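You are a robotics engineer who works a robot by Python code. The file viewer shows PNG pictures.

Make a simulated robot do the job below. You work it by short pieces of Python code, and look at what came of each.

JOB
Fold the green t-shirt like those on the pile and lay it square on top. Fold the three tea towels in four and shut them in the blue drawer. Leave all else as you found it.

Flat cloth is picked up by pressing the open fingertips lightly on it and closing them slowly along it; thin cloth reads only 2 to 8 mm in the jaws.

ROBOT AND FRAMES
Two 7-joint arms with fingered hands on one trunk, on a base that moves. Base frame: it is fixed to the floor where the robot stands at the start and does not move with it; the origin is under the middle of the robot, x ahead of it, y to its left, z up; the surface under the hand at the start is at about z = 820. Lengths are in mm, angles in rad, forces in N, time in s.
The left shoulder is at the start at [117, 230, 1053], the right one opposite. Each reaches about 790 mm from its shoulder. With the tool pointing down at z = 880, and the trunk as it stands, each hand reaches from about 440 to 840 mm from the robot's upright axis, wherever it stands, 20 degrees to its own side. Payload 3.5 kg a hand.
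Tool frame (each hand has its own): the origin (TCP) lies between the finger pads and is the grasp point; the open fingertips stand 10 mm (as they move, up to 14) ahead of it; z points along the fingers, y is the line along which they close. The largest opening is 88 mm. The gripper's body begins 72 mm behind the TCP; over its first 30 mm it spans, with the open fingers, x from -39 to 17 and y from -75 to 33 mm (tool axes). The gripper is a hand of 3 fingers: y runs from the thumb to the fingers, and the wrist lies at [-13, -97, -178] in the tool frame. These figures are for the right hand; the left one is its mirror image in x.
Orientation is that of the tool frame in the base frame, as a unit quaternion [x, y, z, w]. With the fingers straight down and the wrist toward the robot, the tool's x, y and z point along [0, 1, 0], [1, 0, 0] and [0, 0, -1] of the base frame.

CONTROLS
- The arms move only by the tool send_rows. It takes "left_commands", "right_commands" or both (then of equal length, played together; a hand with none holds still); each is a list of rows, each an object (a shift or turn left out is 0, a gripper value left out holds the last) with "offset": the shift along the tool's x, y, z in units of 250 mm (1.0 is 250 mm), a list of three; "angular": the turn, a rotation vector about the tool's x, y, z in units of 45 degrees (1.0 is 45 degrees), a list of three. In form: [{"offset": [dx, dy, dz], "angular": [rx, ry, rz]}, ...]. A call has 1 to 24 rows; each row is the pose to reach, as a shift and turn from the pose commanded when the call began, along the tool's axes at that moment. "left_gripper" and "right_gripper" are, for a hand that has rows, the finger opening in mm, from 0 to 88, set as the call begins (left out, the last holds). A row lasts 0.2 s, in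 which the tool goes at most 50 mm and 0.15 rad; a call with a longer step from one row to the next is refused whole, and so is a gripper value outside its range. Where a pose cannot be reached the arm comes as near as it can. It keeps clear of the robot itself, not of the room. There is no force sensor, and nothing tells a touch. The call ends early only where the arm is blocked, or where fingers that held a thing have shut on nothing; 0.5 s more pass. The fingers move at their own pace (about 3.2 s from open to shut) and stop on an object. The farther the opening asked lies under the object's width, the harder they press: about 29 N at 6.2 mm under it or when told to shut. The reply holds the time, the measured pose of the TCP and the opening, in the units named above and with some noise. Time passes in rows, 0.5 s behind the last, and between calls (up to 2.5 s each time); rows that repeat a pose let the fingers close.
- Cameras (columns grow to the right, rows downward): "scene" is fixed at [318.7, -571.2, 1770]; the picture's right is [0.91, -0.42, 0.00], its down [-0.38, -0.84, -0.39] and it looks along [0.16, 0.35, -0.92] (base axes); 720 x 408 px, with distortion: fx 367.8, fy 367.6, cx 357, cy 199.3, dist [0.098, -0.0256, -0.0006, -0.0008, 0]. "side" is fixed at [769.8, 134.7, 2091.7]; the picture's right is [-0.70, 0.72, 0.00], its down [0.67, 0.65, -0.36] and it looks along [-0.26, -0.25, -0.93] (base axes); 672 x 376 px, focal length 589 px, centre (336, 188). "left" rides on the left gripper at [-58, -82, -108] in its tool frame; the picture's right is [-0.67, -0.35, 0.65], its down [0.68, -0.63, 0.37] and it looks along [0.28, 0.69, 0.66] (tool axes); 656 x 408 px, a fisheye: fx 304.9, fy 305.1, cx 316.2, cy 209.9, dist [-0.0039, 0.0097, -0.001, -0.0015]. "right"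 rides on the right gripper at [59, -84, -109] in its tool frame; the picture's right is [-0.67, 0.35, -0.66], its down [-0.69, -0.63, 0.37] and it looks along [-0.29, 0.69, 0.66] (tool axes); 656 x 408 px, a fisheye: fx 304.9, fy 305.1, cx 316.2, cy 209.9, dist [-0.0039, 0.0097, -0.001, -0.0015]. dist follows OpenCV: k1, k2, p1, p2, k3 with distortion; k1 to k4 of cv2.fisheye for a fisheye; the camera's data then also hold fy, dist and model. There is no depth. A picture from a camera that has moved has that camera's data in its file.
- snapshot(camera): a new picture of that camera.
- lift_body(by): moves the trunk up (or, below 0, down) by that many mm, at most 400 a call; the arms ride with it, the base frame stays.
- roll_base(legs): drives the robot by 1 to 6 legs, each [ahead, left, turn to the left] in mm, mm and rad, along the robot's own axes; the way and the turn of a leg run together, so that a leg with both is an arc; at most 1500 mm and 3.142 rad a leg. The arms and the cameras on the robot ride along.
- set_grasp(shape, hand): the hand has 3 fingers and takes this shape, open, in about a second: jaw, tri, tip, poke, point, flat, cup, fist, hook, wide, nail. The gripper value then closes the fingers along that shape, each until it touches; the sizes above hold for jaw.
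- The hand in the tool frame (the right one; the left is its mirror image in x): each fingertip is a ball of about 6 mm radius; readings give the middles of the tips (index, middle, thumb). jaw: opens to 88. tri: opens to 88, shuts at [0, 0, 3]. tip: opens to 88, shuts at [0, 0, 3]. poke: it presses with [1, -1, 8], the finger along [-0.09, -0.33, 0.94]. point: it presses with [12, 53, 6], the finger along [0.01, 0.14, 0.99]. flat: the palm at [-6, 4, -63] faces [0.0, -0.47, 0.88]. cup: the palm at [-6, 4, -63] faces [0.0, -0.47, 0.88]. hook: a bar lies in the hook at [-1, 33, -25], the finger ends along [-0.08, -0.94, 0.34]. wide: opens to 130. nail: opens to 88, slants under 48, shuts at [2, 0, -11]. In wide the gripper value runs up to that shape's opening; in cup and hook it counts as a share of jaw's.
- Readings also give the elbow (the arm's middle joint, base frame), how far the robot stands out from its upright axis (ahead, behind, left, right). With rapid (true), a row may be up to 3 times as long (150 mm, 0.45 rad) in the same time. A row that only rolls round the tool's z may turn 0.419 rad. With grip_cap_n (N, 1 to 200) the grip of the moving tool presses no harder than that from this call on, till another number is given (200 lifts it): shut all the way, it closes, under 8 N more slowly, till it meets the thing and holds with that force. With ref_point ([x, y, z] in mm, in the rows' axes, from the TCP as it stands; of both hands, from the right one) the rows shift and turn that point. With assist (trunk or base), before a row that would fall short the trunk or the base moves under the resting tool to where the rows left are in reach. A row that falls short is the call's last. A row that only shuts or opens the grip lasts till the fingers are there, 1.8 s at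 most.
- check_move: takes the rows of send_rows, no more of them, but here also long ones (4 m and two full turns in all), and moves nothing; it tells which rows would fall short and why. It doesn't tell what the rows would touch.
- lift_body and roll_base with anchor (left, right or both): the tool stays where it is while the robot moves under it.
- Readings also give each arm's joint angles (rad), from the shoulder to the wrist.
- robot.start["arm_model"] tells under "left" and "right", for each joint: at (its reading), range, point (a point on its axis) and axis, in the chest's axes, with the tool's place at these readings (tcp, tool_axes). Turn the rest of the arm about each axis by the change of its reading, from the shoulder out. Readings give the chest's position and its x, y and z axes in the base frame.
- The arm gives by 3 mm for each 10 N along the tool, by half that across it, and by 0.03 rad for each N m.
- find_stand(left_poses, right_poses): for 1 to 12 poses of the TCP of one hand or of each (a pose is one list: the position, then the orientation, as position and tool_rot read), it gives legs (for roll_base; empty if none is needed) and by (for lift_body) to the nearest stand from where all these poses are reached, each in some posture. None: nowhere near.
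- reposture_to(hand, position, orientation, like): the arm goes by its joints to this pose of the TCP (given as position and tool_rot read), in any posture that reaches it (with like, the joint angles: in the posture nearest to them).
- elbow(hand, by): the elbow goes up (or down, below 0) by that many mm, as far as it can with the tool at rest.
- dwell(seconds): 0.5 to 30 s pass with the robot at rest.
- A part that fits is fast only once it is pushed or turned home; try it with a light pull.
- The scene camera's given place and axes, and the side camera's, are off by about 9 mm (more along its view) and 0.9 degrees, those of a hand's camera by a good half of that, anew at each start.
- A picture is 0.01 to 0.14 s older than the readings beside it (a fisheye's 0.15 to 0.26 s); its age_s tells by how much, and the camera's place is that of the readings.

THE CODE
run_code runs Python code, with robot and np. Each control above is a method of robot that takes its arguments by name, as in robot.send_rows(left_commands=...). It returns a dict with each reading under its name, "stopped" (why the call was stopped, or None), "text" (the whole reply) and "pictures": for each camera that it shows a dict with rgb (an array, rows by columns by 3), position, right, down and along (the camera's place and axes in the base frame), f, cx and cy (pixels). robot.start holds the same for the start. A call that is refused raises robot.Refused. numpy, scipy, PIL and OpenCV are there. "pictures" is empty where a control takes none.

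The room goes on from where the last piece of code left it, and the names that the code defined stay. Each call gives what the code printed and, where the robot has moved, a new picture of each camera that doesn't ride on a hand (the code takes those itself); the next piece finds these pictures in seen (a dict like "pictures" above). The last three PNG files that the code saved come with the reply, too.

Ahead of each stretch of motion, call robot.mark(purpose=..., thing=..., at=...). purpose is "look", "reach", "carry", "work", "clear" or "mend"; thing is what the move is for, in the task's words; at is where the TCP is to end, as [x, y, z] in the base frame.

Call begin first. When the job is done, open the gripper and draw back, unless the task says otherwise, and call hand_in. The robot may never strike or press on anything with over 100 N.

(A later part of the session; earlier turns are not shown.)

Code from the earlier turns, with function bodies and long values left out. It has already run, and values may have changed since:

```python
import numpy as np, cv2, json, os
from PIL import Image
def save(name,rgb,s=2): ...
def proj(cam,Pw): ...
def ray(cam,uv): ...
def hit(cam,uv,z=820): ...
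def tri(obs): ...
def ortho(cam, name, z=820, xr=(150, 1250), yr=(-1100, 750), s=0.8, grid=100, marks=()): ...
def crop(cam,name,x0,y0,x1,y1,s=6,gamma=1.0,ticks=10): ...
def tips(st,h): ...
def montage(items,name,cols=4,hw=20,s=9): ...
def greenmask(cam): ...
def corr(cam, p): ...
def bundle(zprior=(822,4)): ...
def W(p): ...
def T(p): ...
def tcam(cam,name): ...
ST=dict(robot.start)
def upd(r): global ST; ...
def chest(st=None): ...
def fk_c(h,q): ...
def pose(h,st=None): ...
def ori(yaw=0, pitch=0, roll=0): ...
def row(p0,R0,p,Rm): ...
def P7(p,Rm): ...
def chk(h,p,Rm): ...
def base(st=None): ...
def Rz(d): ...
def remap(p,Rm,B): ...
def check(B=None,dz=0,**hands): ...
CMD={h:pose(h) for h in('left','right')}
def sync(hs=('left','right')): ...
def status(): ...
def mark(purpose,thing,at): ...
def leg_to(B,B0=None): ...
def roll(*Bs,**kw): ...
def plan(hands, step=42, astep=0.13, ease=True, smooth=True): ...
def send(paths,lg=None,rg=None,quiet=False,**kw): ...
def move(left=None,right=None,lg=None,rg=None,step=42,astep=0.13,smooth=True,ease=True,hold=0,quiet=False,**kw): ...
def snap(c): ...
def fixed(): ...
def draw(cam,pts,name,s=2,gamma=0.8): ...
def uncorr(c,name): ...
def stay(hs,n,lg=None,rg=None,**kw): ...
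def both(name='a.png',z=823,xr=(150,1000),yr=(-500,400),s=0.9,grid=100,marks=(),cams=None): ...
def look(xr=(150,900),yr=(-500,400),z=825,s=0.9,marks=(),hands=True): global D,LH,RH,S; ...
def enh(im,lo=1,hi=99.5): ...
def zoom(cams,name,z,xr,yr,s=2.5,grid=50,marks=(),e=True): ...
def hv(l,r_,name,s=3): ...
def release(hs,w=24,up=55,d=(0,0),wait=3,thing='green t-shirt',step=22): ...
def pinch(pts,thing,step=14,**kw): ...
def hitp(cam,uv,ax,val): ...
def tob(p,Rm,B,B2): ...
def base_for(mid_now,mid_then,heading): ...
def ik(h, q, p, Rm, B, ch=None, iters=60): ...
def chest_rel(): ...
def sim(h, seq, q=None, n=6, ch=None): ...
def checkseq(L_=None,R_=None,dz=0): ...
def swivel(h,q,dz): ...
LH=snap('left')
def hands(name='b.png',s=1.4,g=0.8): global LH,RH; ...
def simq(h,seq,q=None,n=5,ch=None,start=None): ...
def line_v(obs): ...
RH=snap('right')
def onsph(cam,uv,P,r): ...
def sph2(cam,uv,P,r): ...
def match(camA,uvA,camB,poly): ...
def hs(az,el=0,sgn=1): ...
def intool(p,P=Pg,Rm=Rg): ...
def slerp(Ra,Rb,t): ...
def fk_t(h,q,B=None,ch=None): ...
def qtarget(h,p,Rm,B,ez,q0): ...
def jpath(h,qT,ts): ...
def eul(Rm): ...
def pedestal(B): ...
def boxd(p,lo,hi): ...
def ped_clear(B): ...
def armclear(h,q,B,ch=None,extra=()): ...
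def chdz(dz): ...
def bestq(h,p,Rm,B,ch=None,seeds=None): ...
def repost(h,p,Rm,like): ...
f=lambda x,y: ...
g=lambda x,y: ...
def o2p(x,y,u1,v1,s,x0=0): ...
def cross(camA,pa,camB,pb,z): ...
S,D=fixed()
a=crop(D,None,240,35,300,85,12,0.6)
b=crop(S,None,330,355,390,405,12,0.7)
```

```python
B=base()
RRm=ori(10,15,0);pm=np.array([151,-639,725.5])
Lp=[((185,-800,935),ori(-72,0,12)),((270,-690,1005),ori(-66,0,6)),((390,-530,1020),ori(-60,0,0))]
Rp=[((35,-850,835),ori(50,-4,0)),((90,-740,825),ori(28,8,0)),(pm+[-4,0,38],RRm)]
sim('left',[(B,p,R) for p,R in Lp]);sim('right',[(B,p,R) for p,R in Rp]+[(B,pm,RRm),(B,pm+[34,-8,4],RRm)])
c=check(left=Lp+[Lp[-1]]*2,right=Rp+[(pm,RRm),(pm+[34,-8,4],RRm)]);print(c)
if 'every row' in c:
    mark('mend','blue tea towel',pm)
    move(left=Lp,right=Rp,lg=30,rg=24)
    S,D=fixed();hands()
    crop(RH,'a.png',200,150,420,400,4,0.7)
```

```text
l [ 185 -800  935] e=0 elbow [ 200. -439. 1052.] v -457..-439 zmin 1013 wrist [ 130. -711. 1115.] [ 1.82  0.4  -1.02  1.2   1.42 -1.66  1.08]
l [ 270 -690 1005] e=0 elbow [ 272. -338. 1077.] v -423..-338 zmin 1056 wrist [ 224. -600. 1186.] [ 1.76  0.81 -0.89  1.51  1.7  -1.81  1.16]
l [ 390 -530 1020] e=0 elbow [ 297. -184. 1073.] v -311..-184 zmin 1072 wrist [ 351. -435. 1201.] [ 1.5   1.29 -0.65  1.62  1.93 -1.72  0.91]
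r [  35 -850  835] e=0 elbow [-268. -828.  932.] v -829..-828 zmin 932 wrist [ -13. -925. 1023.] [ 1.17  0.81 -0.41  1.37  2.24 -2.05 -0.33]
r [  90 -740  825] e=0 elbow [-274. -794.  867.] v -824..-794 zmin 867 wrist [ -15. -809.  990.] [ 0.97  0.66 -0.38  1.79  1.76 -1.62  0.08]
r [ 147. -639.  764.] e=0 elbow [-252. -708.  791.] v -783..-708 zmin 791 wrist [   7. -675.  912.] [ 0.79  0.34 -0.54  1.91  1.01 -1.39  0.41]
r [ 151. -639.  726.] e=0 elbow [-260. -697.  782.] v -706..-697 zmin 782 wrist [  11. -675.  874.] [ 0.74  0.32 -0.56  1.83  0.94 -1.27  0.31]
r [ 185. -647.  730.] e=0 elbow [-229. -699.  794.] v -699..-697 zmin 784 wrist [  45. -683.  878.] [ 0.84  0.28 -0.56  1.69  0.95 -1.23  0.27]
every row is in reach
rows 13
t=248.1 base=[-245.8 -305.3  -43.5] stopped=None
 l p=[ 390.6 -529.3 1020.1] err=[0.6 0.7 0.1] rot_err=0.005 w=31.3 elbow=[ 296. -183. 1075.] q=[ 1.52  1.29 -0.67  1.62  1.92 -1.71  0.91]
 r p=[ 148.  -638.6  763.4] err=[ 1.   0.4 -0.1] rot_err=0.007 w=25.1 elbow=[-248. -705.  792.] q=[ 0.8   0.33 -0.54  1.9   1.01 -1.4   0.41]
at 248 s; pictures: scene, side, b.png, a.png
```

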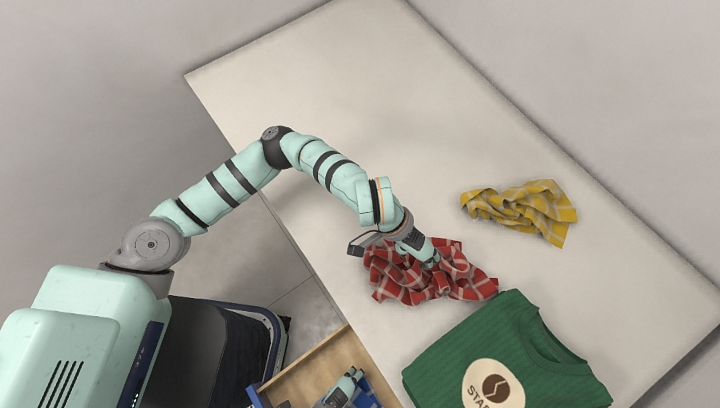

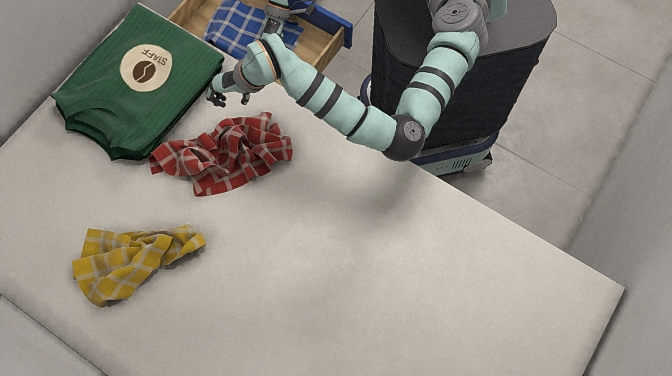

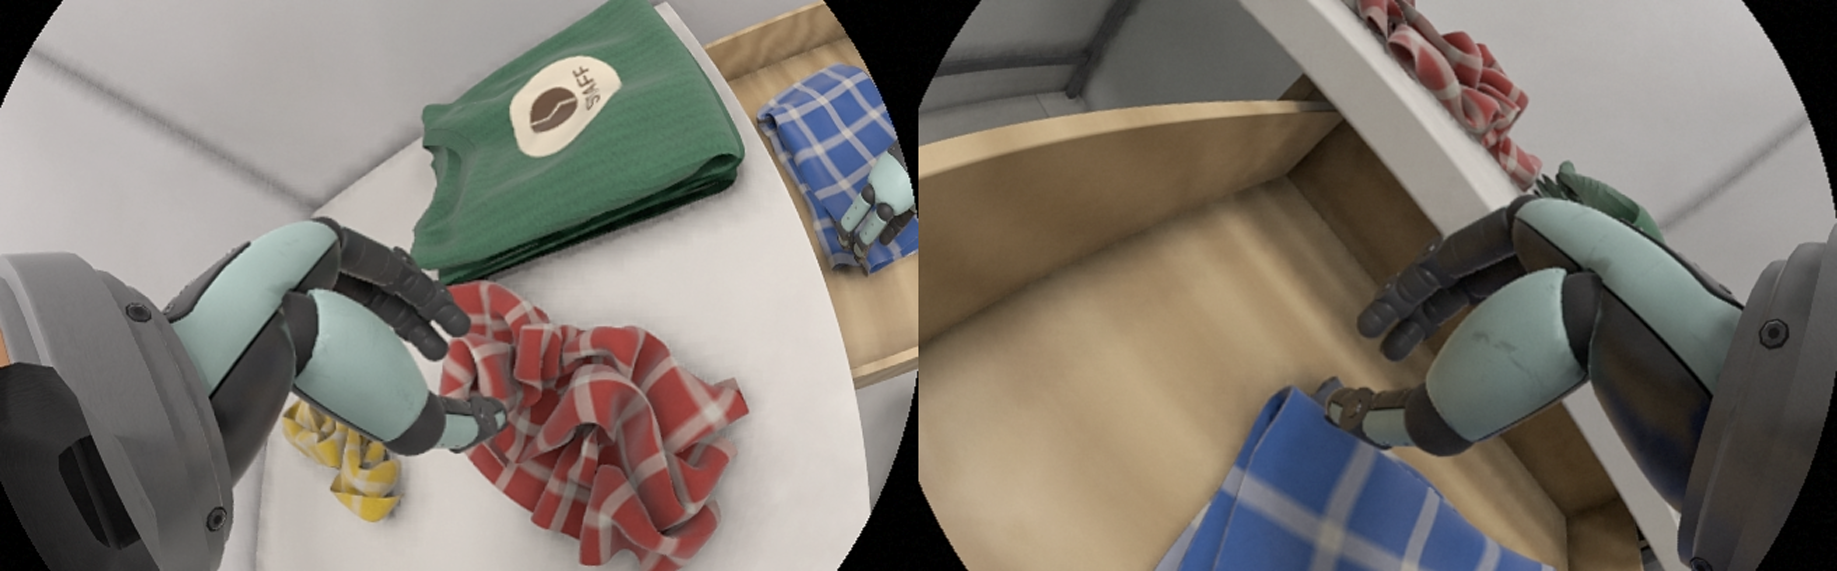

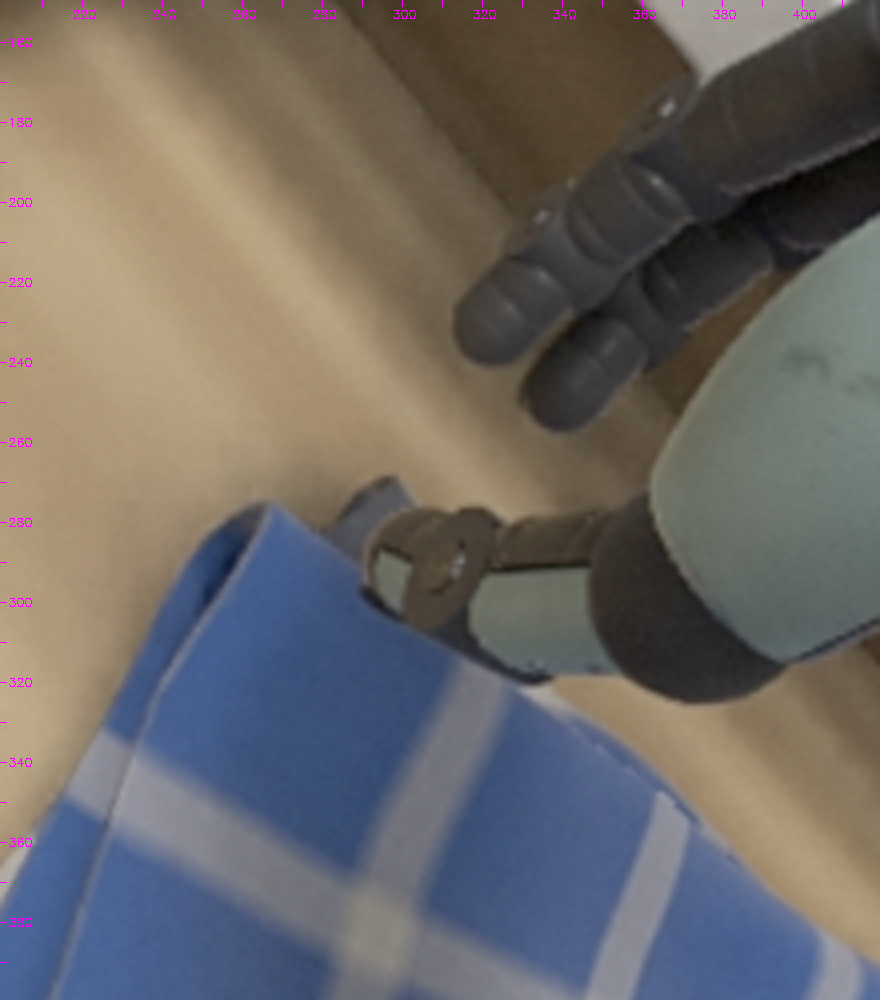

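```python
print(hit(RH,(266,276),730).round(0),hit(RH,(297,269),725).round(0))
q=np.array(ST['right_joint angles'])
for pit in (15,9):
    for p in (pm,pm+[31,-10,4]):
        q2,e,pts=ik('right',q,p,ori(10,pit),B)
        seg=np.vstack([pts[4]+(pts[5]-pts[4])*t for t in np.linspace(-.4,1,15)])
        print(pit,pts[3:].round(0).tolist(),boxd(seg,(-52,-962,688),(-33,-512,788)).min().round(0))
```

```text
[ 149. -631.  730.] [ 180. -646.  725.]
15 [[-260.0, -694.0, 781.0], [-165.0, -697.0, 796.0], [11.0, -675.0, 874.0], [54.0, -668.0, 840.0]] 53.0
15 [[-232.0, -697.0, 793.0], [-137.0, -703.0, 805.0], [42.0, -685.0, 878.0], [85.0, -678.0, 844.0]] 48.0
9 [[-242.0, -701.0, 792.0], [-147.0, -702.0, 808.0], [27.0, -672.0, 888.0], [66.0, -666.0, 850.0]] 58.0
9 [[-215.0, -703.0, 805.0], [-120.0, -706.0, 818.0], [58.0, -682.0, 892.0], [97.0, -676.0, 854.0]] 54.0
at 248 s; pictures: none, as the robot has not moved
```

```python
r=upd(robot.elbow(hand='right',by=80));status()
RRm=ori(10,12,0);pm=np.array([151,-642,725.5])
q2,e,pts=ik('right',np.array(ST['right_joint angles']),pm+[31,-10,4],RRm,B)
seg=np.vstack([pts[4]+(pts[5]-pts[4])*t for t in np.linspace(-.4,1,15)]);cl=boxd(seg,(-52,-962,688),(-33,-512,788)).min();print(cl)
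if cl>65:
    move(right=[(pm,RRm)],step=14)
    hands();crop(RH,'a.png',230,170,420,360,4.5,0.7)
```

```text
t=249.2 base=[-245.8 -305.3  -43.6] stopped=None
 l p=[ 390.6 -529.9 1019.3] err=[ 0.6  0.1 -0.7] rot_err=0.005 w=31.3 elbow=[ 296. -184. 1075.] q=[ 1.51  1.29 -0.67  1.62  1.92 -1.7   0.91]
 r p=[ 147.8 -639.3  763.2] err=[ 0.8 -0.3 -0.3] rot_err=0.004 w=25.1 elbow=[-251. -789.  871.] q=[ 1.06  0.65 -0.91  1.92  0.97 -1.07  0.7 ]
85.9253174614481
rows 4
t=250.5 base=[-245.8 -305.4  -43.6] stopped=None
 l p=[ 389.9 -529.5 1019.8] err=[-0.1  0.5 -0.2] rot_err=0.005 w=31.3 elbow=[ 296. -184. 1075.] q=[ 1.51  1.29 -0.68  1.62  1.92 -1.7   0.91]
 r p=[ 151.  -641.6  727.3] err=[0.  0.4 1.8] rot_err=0.002 w=24.3 elbow=[-245. -780.  863.] q=[ 1.04  0.61 -0.95  1.82  0.96 -1.03  0.64]
at 250 s; pictures: scene, side, b.png, a.png
```

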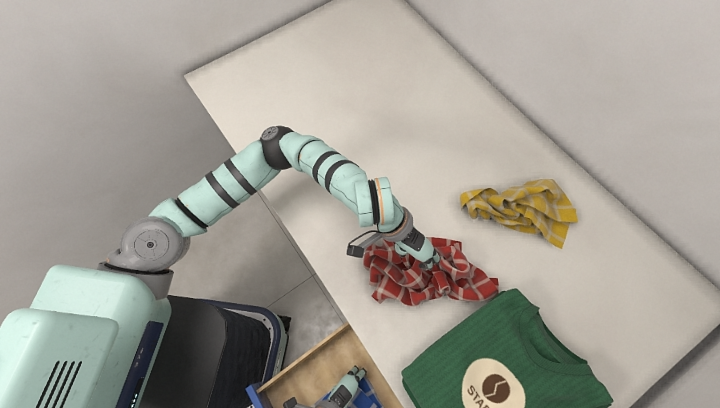

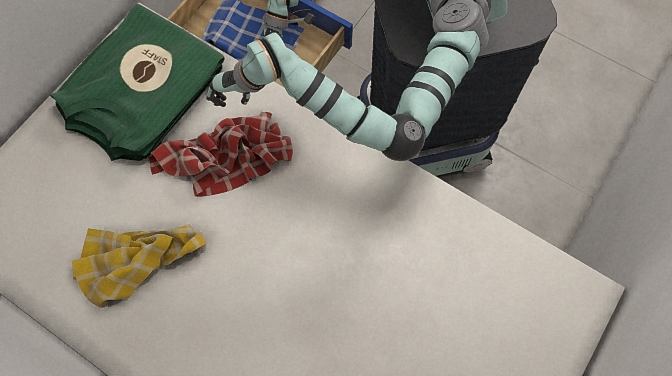

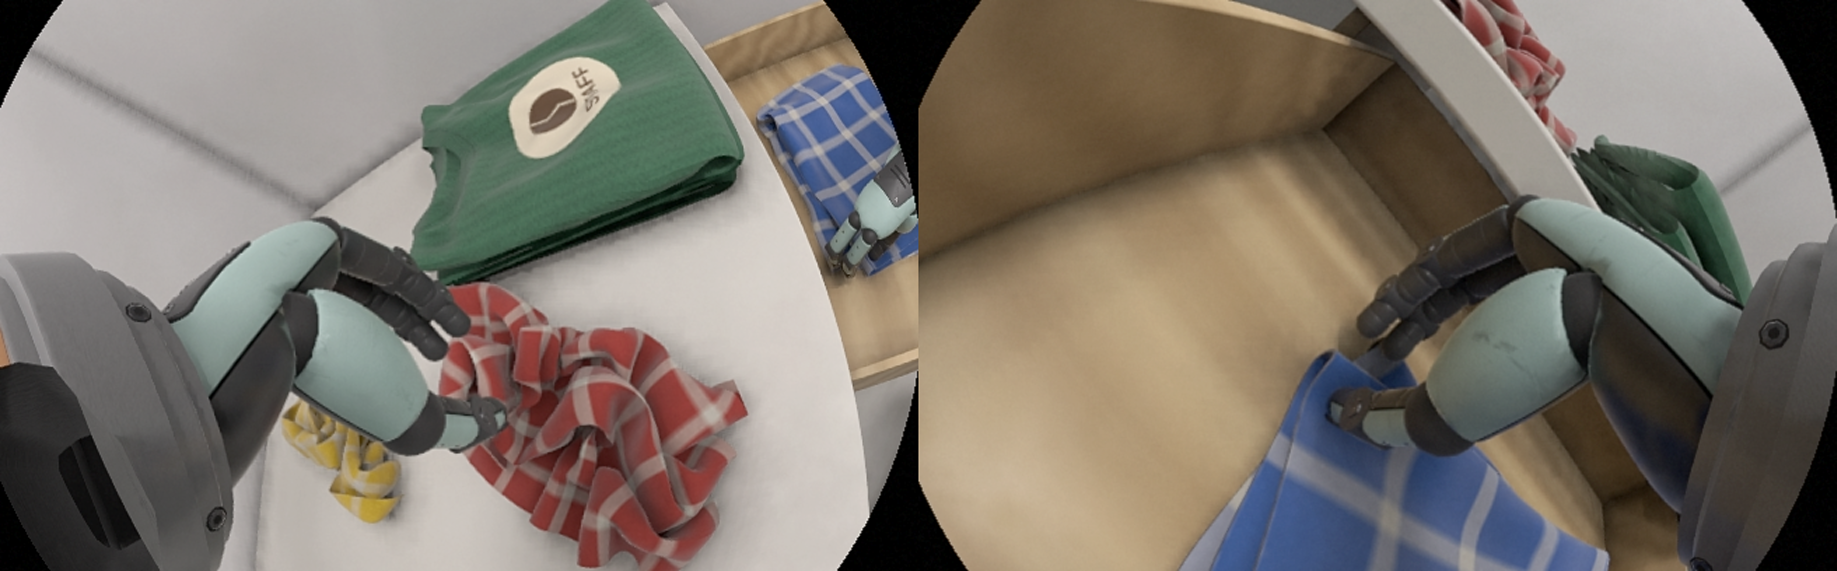

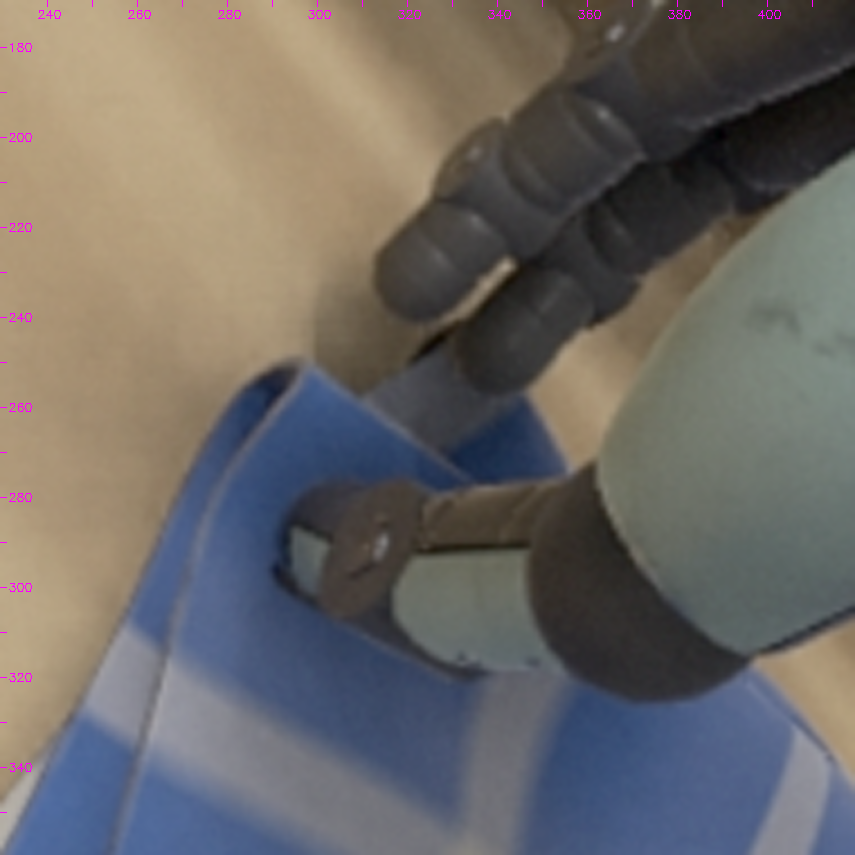

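```python
send({'right':[(pm+[0,0,2.5],RRm)]*6},rg=0,quiet=True)
move(right=[(pm+[10,-2,10],None),(pm+[31,-10,9],None)],step=9)
S,D=fixed();hands();crop(RH,'a.png',200,170,420,408,4,0.7)
zoom([S,D,LH],'c.png',715,(-40,240),(-920,-580),s=1.6,e=False)
```

```text
rows 5
t=253.6 base=[-245.8 -305.3  -43.5] stopped=None
 l p=[ 390.5 -529.7 1019.5] err=[ 0.5  0.3 -0.5] rot_err=0.005 w=31.3 elbow=[ 296. -184. 1075.] q=[ 1.52  1.29 -0.67  1.62  1.92 -1.7   0.91]
 r p=[ 182.3 -651.6  734.4] err=[ 0.3  0.4 -0.1] rot_err=0.002 w=0.0 elbow=[-219. -778.  874.] q=[ 1.12  0.56 -0.95  1.69  1.02 -1.    0.58]
at 254 s; pictures: scene, side, b.png, a.png, c.png
```

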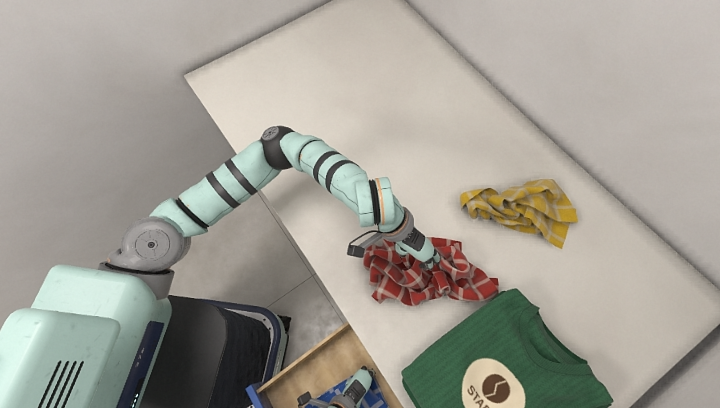

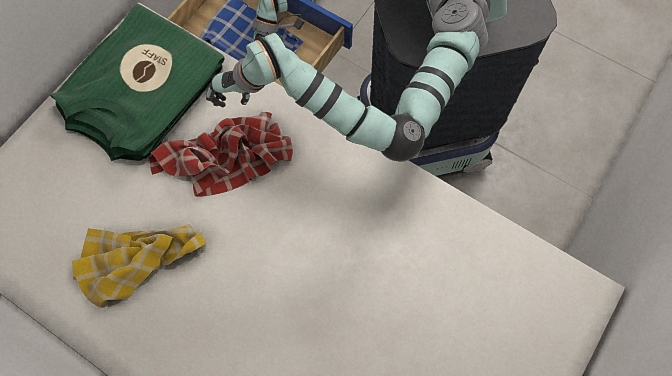

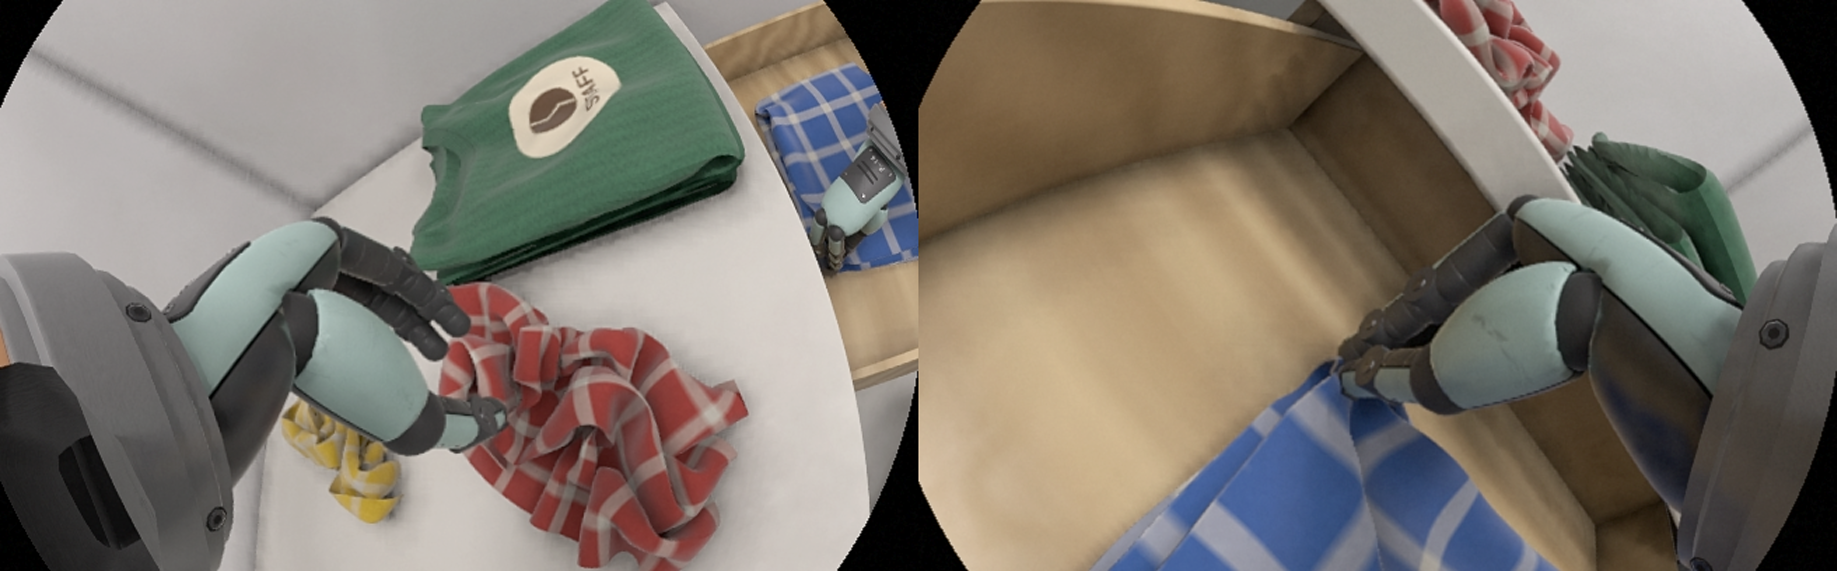

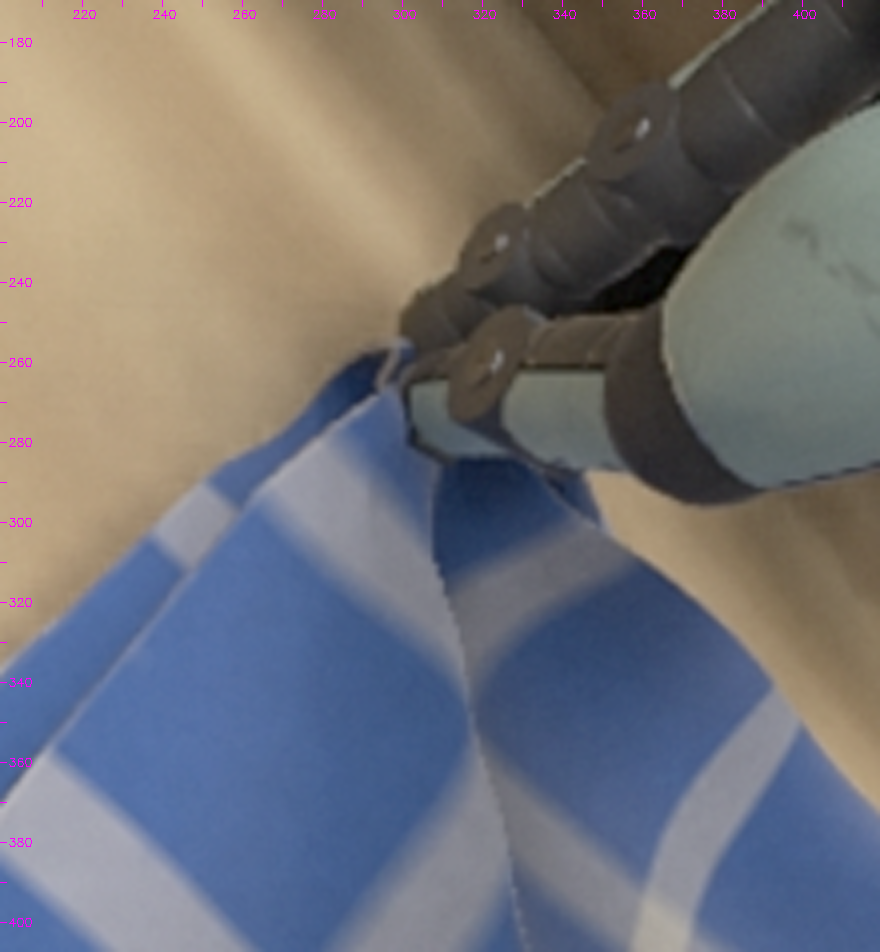

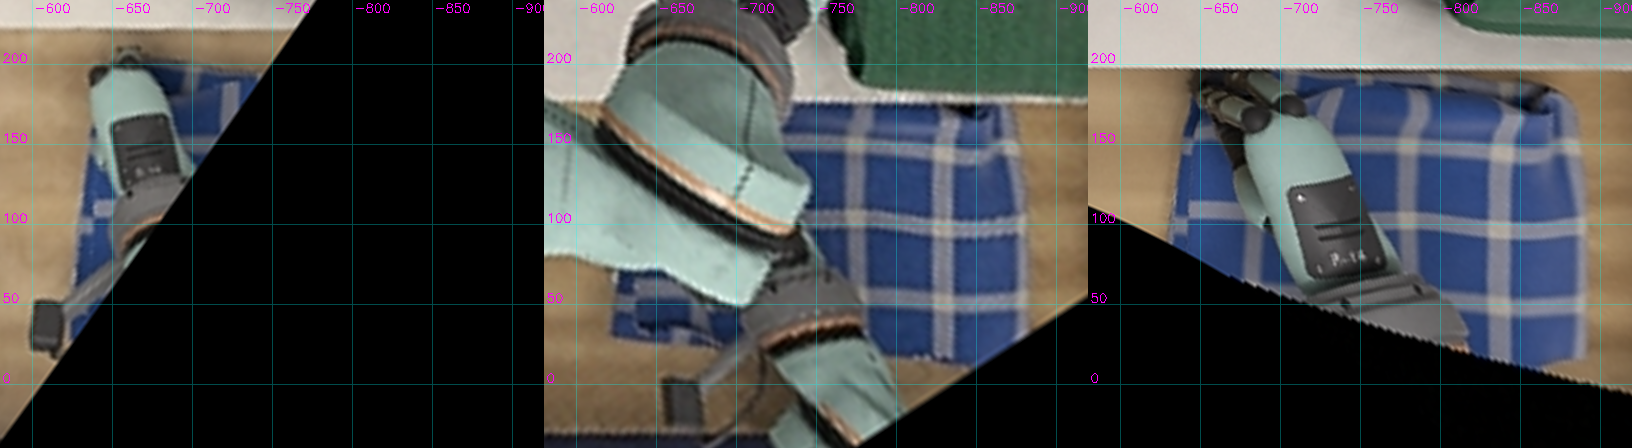

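```python
p0=CMD['right'][0].copy()
mark('clear','blue tea towel',(-20,-760,1030))
send({'right':[(p0+d,RRm) for d in np.array([(0,1,-4),(0,2,-5),(0,2,-4),(-1,2,4),(-4,0,20),(-14,-10,48),(-35,-35,80),(-60,-60,105)])]},rg=22,quiet=True)
S,D=fixed();hands()
zoom([S,RH,LH],'c.png',715,(-40,240),(-920,-580),s=1.6,e=False)
```

```text
at 256 s; pictures: scene, side, b.png, c.png
```

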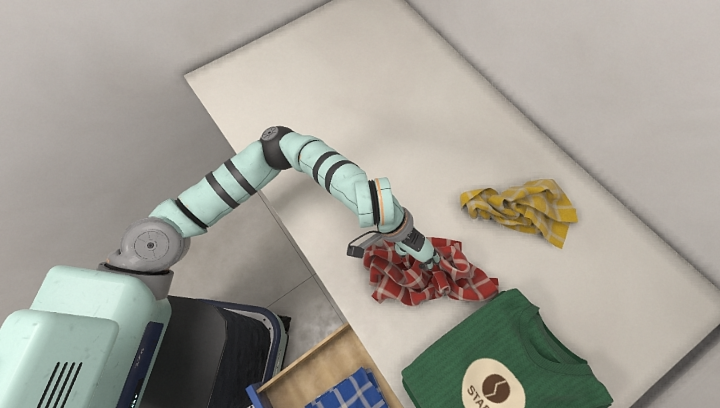

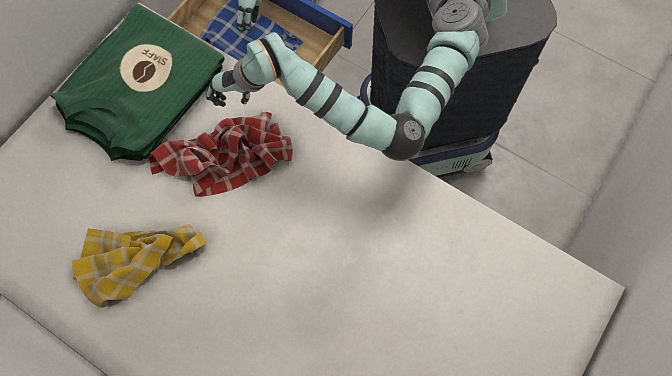

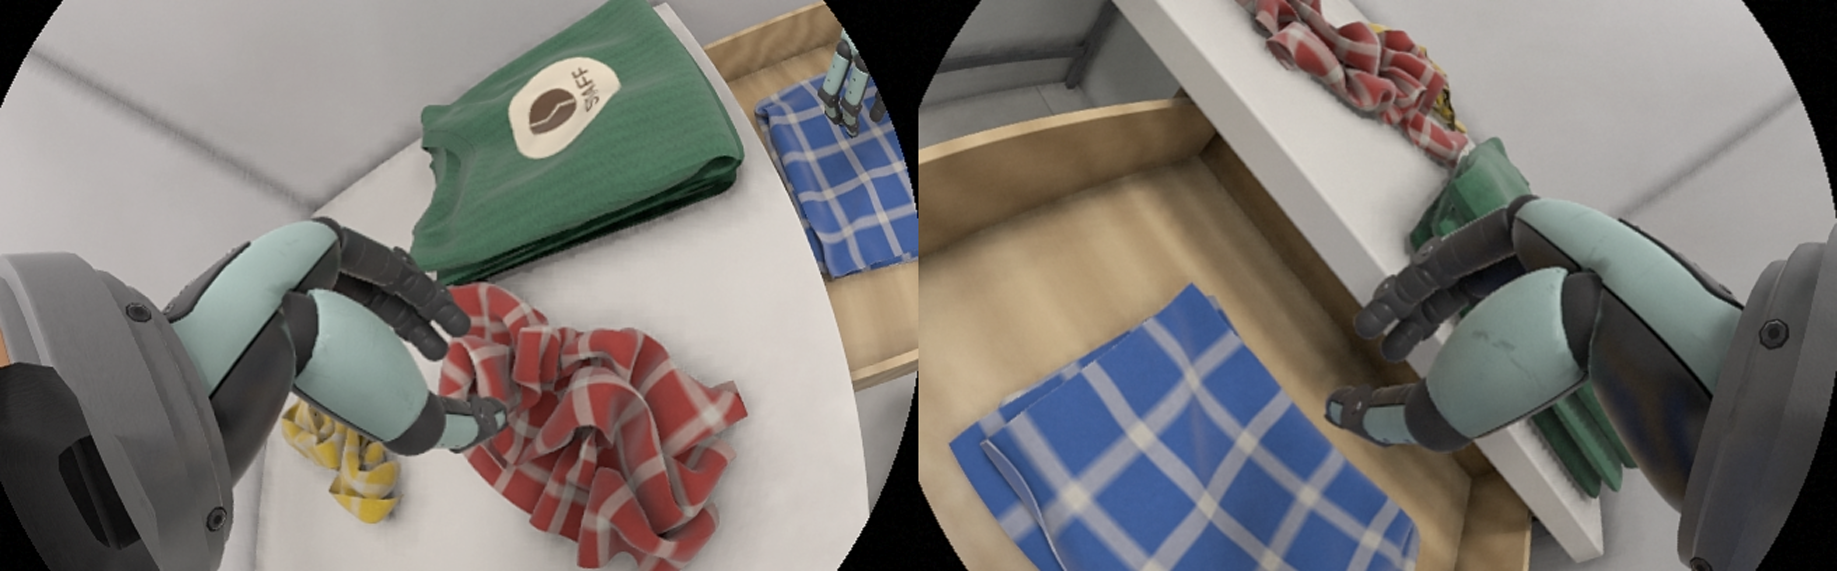

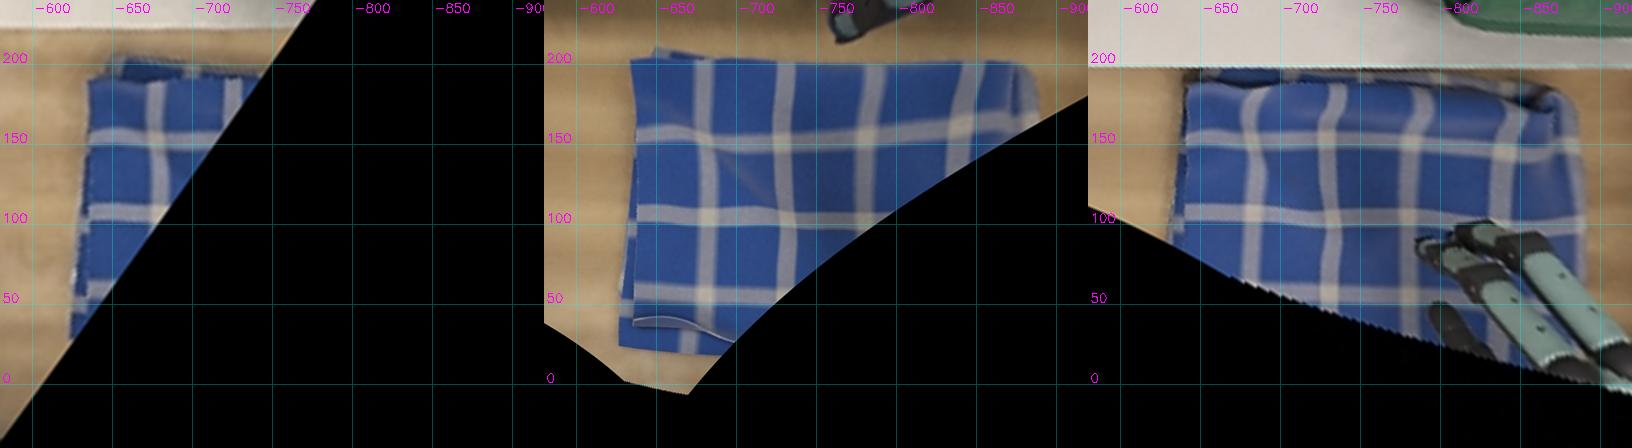

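```python
B=base();B3=(-15,-305,3)
print([round(ped_clear(np.array(B)*(1-t)+np.array(B3)*t)) for t in np.linspace(0,1,7)])
for mid in [(-190,-275,-5),(-200,-280,-10)]:
    print(mid,[round(ped_clear(np.array(B)*(1-t)+np.array(mid)*t)) for t in np.linspace(0,1,5)],[round(ped_clear(np.array(mid)*(1-t)+np.array(B3)*t)) for t in np.linspace(0,1,5)])
Rw=tob(np.array([520,-520,1030.]),ori(15,12),B3,B);print(Rw[0],eul(Rw[1]))
pY=np.array([766,-684,829.]);RY=ori(15,3,0)
H=hs(10,-20,-1)
seq=[(B,(70,-740,930),ori(-8,12)),(B,*Rw),(B3,(700,-650,960),ori(15,6)),(B3,pY+[0,0,35],RY),(B3,pY,RY),(B3,(720,-600,1050),ori(20,20,-10)),(B3,(620,-430,1270),slerp(ori(20,30,-10),H,.5)),(B3,(560,-330,1430),H)]
sim('right',seq,n=8);print(checkseq(None,seq));print(eul(H))
```

```text
[75, 41, 3, 0, 16, 35, 26]
(-190, -275, -5) [75, 62, 44, 45, 64] [64, 62, 60, 56, 26]
(-200, -280, -10) [75, 65, 48, 41, 48] [48, 48, 51, 54, 26]
[ -33.80707795 -841.53482152 1030.        ] [-32.  12.  -0.]
r [  70 -740  930] e=0 elbow [-316. -851. 1008.] v -851..-835 zmin 949 wrist [ -67. -732. 1086.] [ 1.31  1.12 -0.73  2.18  1.45 -1.39  1.12]
r [ -34. -842. 1030.] e=0 elbow [-424. -833. 1097.] v -853..-833 zmin 1020 wrist [-156. -780. 1186.] [ 1.37  1.57 -0.57  2.19  1.76 -1.5   1.29]
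r [ 700 -650  960] e=0 elbow [ 321. -747. 1038.] v -797..-747 zmin 1038 wrist [ 588. -692. 1129.] [ 1.37  1.21 -0.61  1.22  1.73 -1.38  0.44]
r [ 766. -684.  864.] e=0 elbow [ 384. -654. 1027.] v -741..-654 zmin 1017 wrist [ 663. -724. 1039.] [ 1.54  0.86 -0.61  0.39  1.67 -1.21 -0.16]
r [ 766. -684.  829.] e=0 elbow [ 386. -647. 1014.] v -654..-647 zmin 1014 wrist [ 662. -724. 1004.] [ 1.5   0.82 -0.61  0.34  1.67 -1.14 -0.24]
r [ 720 -600 1050] e=0 elbow [ 329. -738. 1059.] v -738..-686 zmin 1004 wrist [ 566. -635. 1185.] [ 1.48  1.21 -0.62  1.37  1.5  -1.27  0.5 ]
r [ 620 -430 1270] e=0 elbow [ 351. -689. 1139.] v -739..-689 zmin 1067 wrist [ 446. -514. 1346.] [ 1.89  1.1  -0.57  1.61  1.59 -1.41  0.17]
r [ 560 -330 1430] e=0 elbow [ 340. -569. 1248.] v -679..-569 zmin 1150 wrist [ 414. -458. 1503.] [ 2.38  0.76 -0.54  1.    1.92 -1.66 -0.69]
every row is in reach
[100.  -0. -70.]
at 256 s; pictures: scene, side
```

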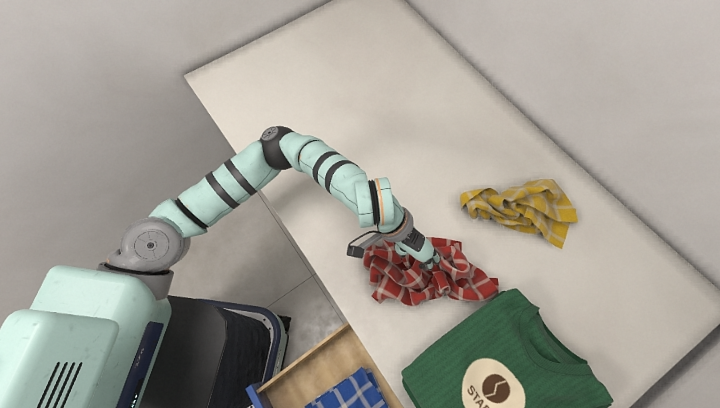

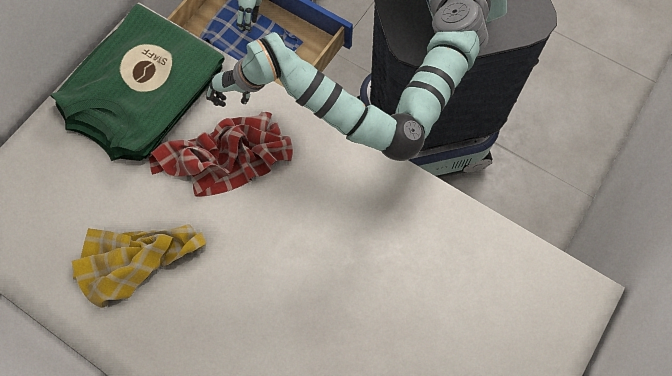

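```python
Rw=tob(np.array([520,-470,1025.]),ori(22,12),B3,B);print(Rw[0])
mark('reach','yellow tea towel',pY)
move(right=[((75,-745,930),ori(-6,12)),Rw],rg=28)
roll((-190,-275,-5),B3)
S,D=fixed();hands()
crop(RH,'a.png',150,100,450,408,3.3,0.75);
```

```text
[   2.48417351 -807.14085304 1025.        ]
rows 7
t=257.9 base=[-245.8 -305.3  -43.6] stopped=None
 l p=[ 389.9 -530.3 1019.7] err=[-0.1 -0.3 -0.3] rot_err=0.005 w=31.3 elbow=[ 296. -184. 1075.] q=[ 1.52  1.29 -0.67  1.62  1.92 -1.7   0.91]
 r p=[   3.5 -807.1 1025. ] err=[1.  0.1 0. ] rot_err=0.002 w=26.8 elbow=[-382. -847. 1087.] q=[ 1.47  1.42 -0.65  2.18  1.74 -1.53  1.29]
t=261.9 base=[ -20.2 -302.8    2.5] stopped=None
 l p=[ 5.8800e+02 -5.0000e-01  1.0201e+03] err=[0. 0. 0.] rot_err=0.000 w=31.3 elbow=[ 273.  171. 1075.] q=[ 1.52  1.29 -0.67  1.62  1.92 -1.7   0.91]
 r p=[ 519.1 -470.5 1025.1] err=[0. 0. 0.] rot_err=0.000 w=26.8 elbow=[ 280. -777. 1087.] q=[ 1.47  1.43 -0.65  2.18  1.74 -1.53  1.29]
at 262 s; pictures: scene, side, b.png, a.png
```

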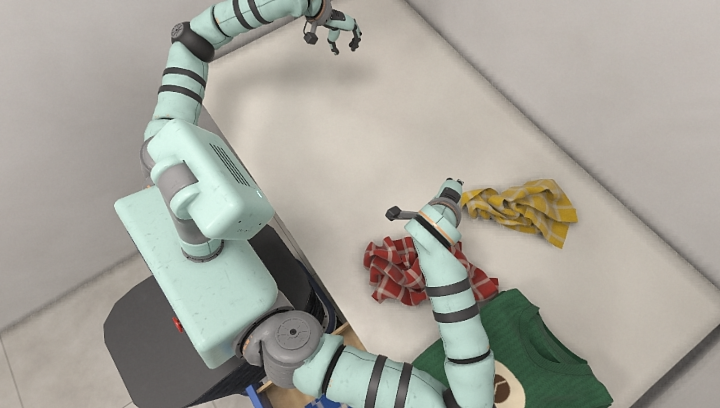

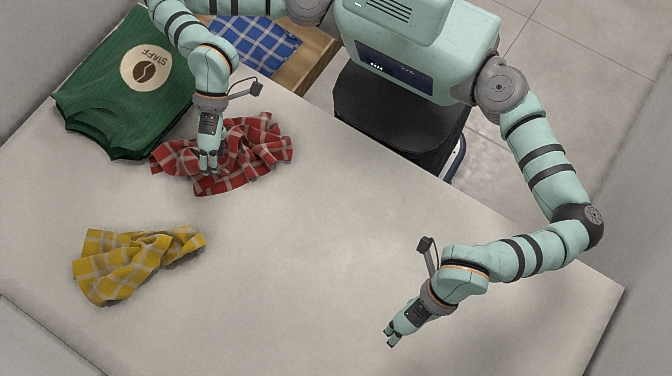

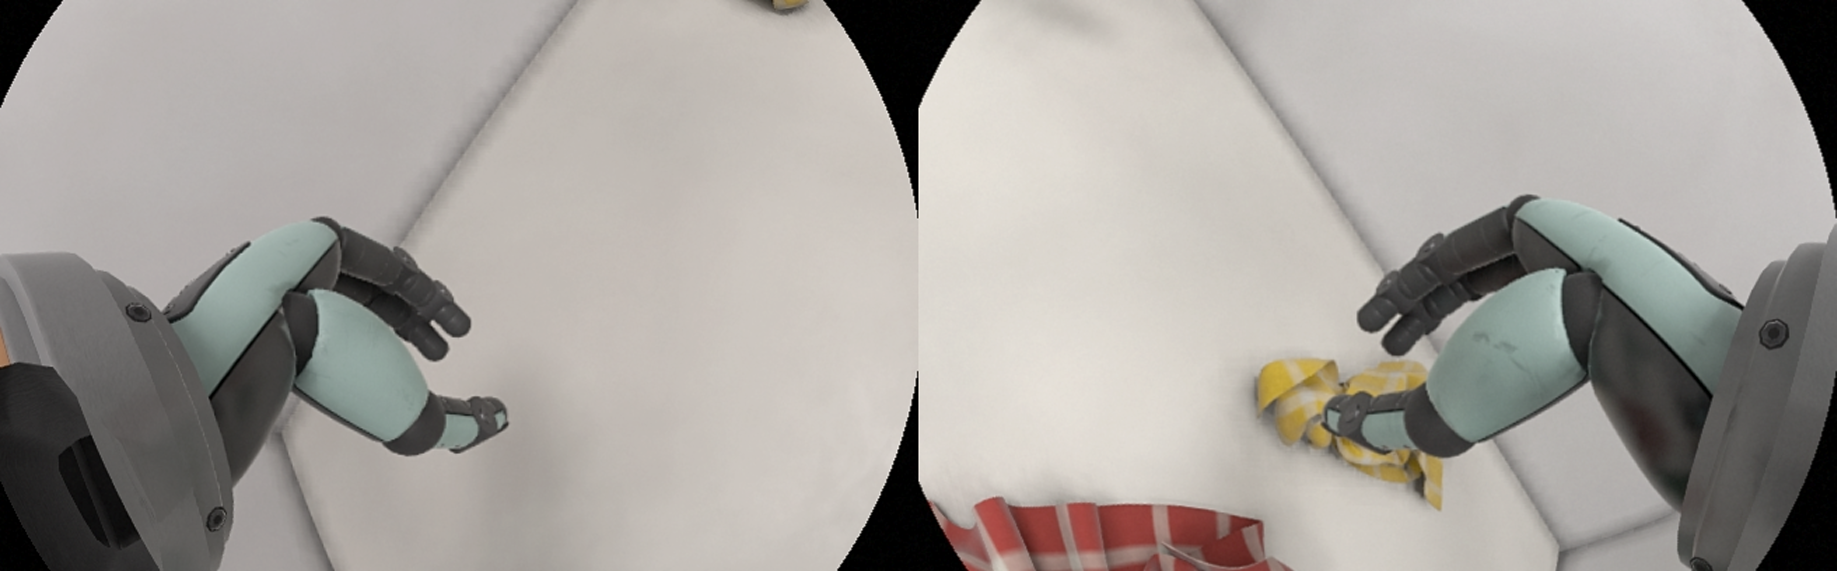

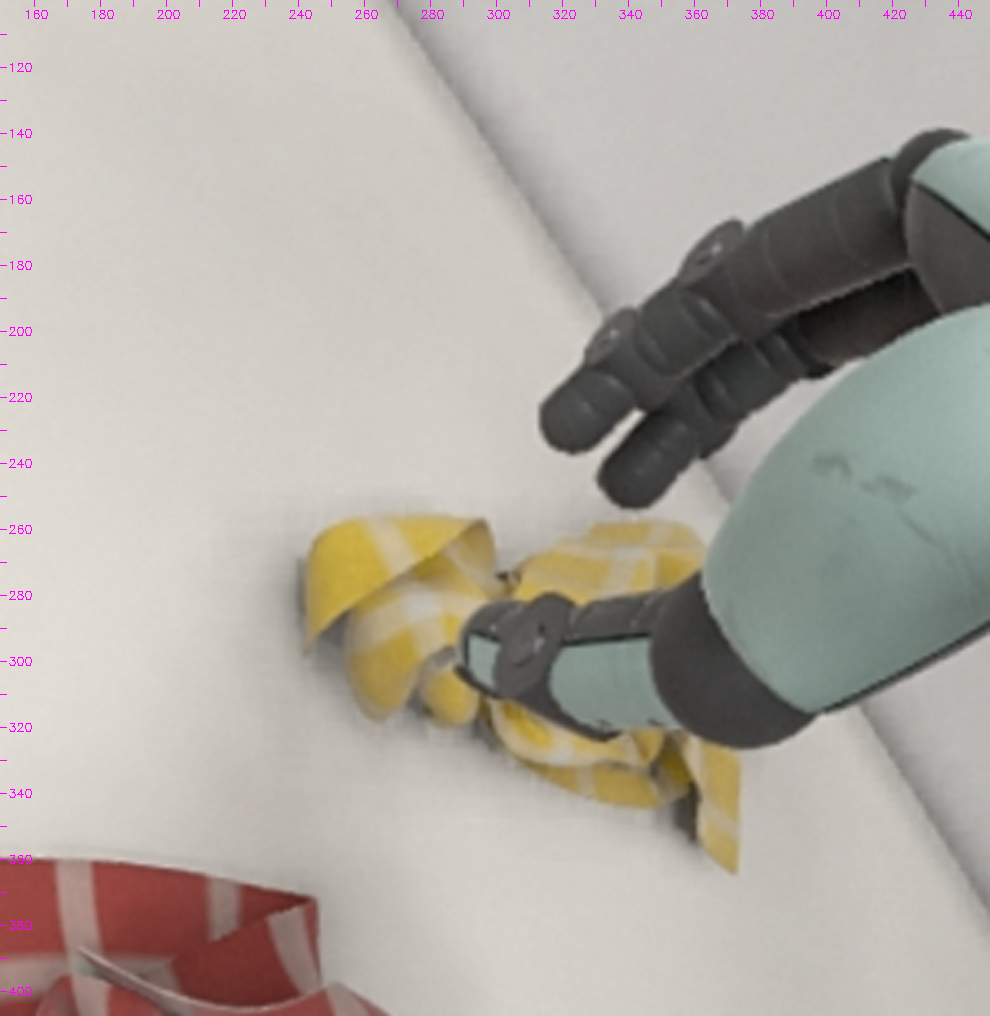

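```python
B=base();RY=ori(15,5,0)
Rp=[((690,-640,975),ori(17,8)),(pY+[-4,0,45],RY)]
c=check(right=Rp+[(pY,RY)]);print(c)
sim('right',[(B,p,R) for p,R in Rp]+[(B,pY,RY)])
if 'every row' in c:
    move(right=Rp,rg=28)
    hands()
    zoom([RH,S,D],'a.png',822,(720,840),(-740,-620),s=4.2,grid=20,e=False,marks=[pY[:2]])
```

```text
every row is in reach
r [ 690 -640  975] e=0 elbow [ 312. -754. 1043.] v -783..-754 zmin 1043 wrist [ 574. -687. 1140.] [ 1.36  1.25 -0.62  1.3   1.76 -1.35  0.44]
r [ 762. -684.  874.] e=0 elbow [ 371. -677. 1019.] v -747..-677 zmin 1016 wrist [ 653. -725. 1045.] [ 1.47  0.92 -0.63  0.57  1.69 -1.2  -0.07]
r [ 766. -684.  829.] e=0 elbow [ 376. -662. 1003.] v -675..-662 zmin 1003 wrist [ 657. -725. 1000.] [ 1.45  0.85 -0.62  0.46  1.68 -1.1  -0.19]
rows 11
t=265.1 base=[ -20.3 -302.9    2.5] stopped=None
 l p=[ 5.8810e+02 -8.0000e-01  1.0198e+03] err=[ 0.2 -0.2 -0.3] rot_err=0.000 w=31.3 elbow=[ 273.  172. 1075.] q=[ 1.51  1.29 -0.67  1.63  1.92 -1.7   0.91]
 r p=[ 762.2 -683.1  872.6] err=[ 0.2  0.9 -1.4] rot_err=0.005 w=26.8 elbow=[ 369. -678. 1017.] q=[ 1.47  0.92 -0.61  0.58  1.68 -1.2  -0.06]
at 265 s; pictures: scene, side, b.png, a.png
```

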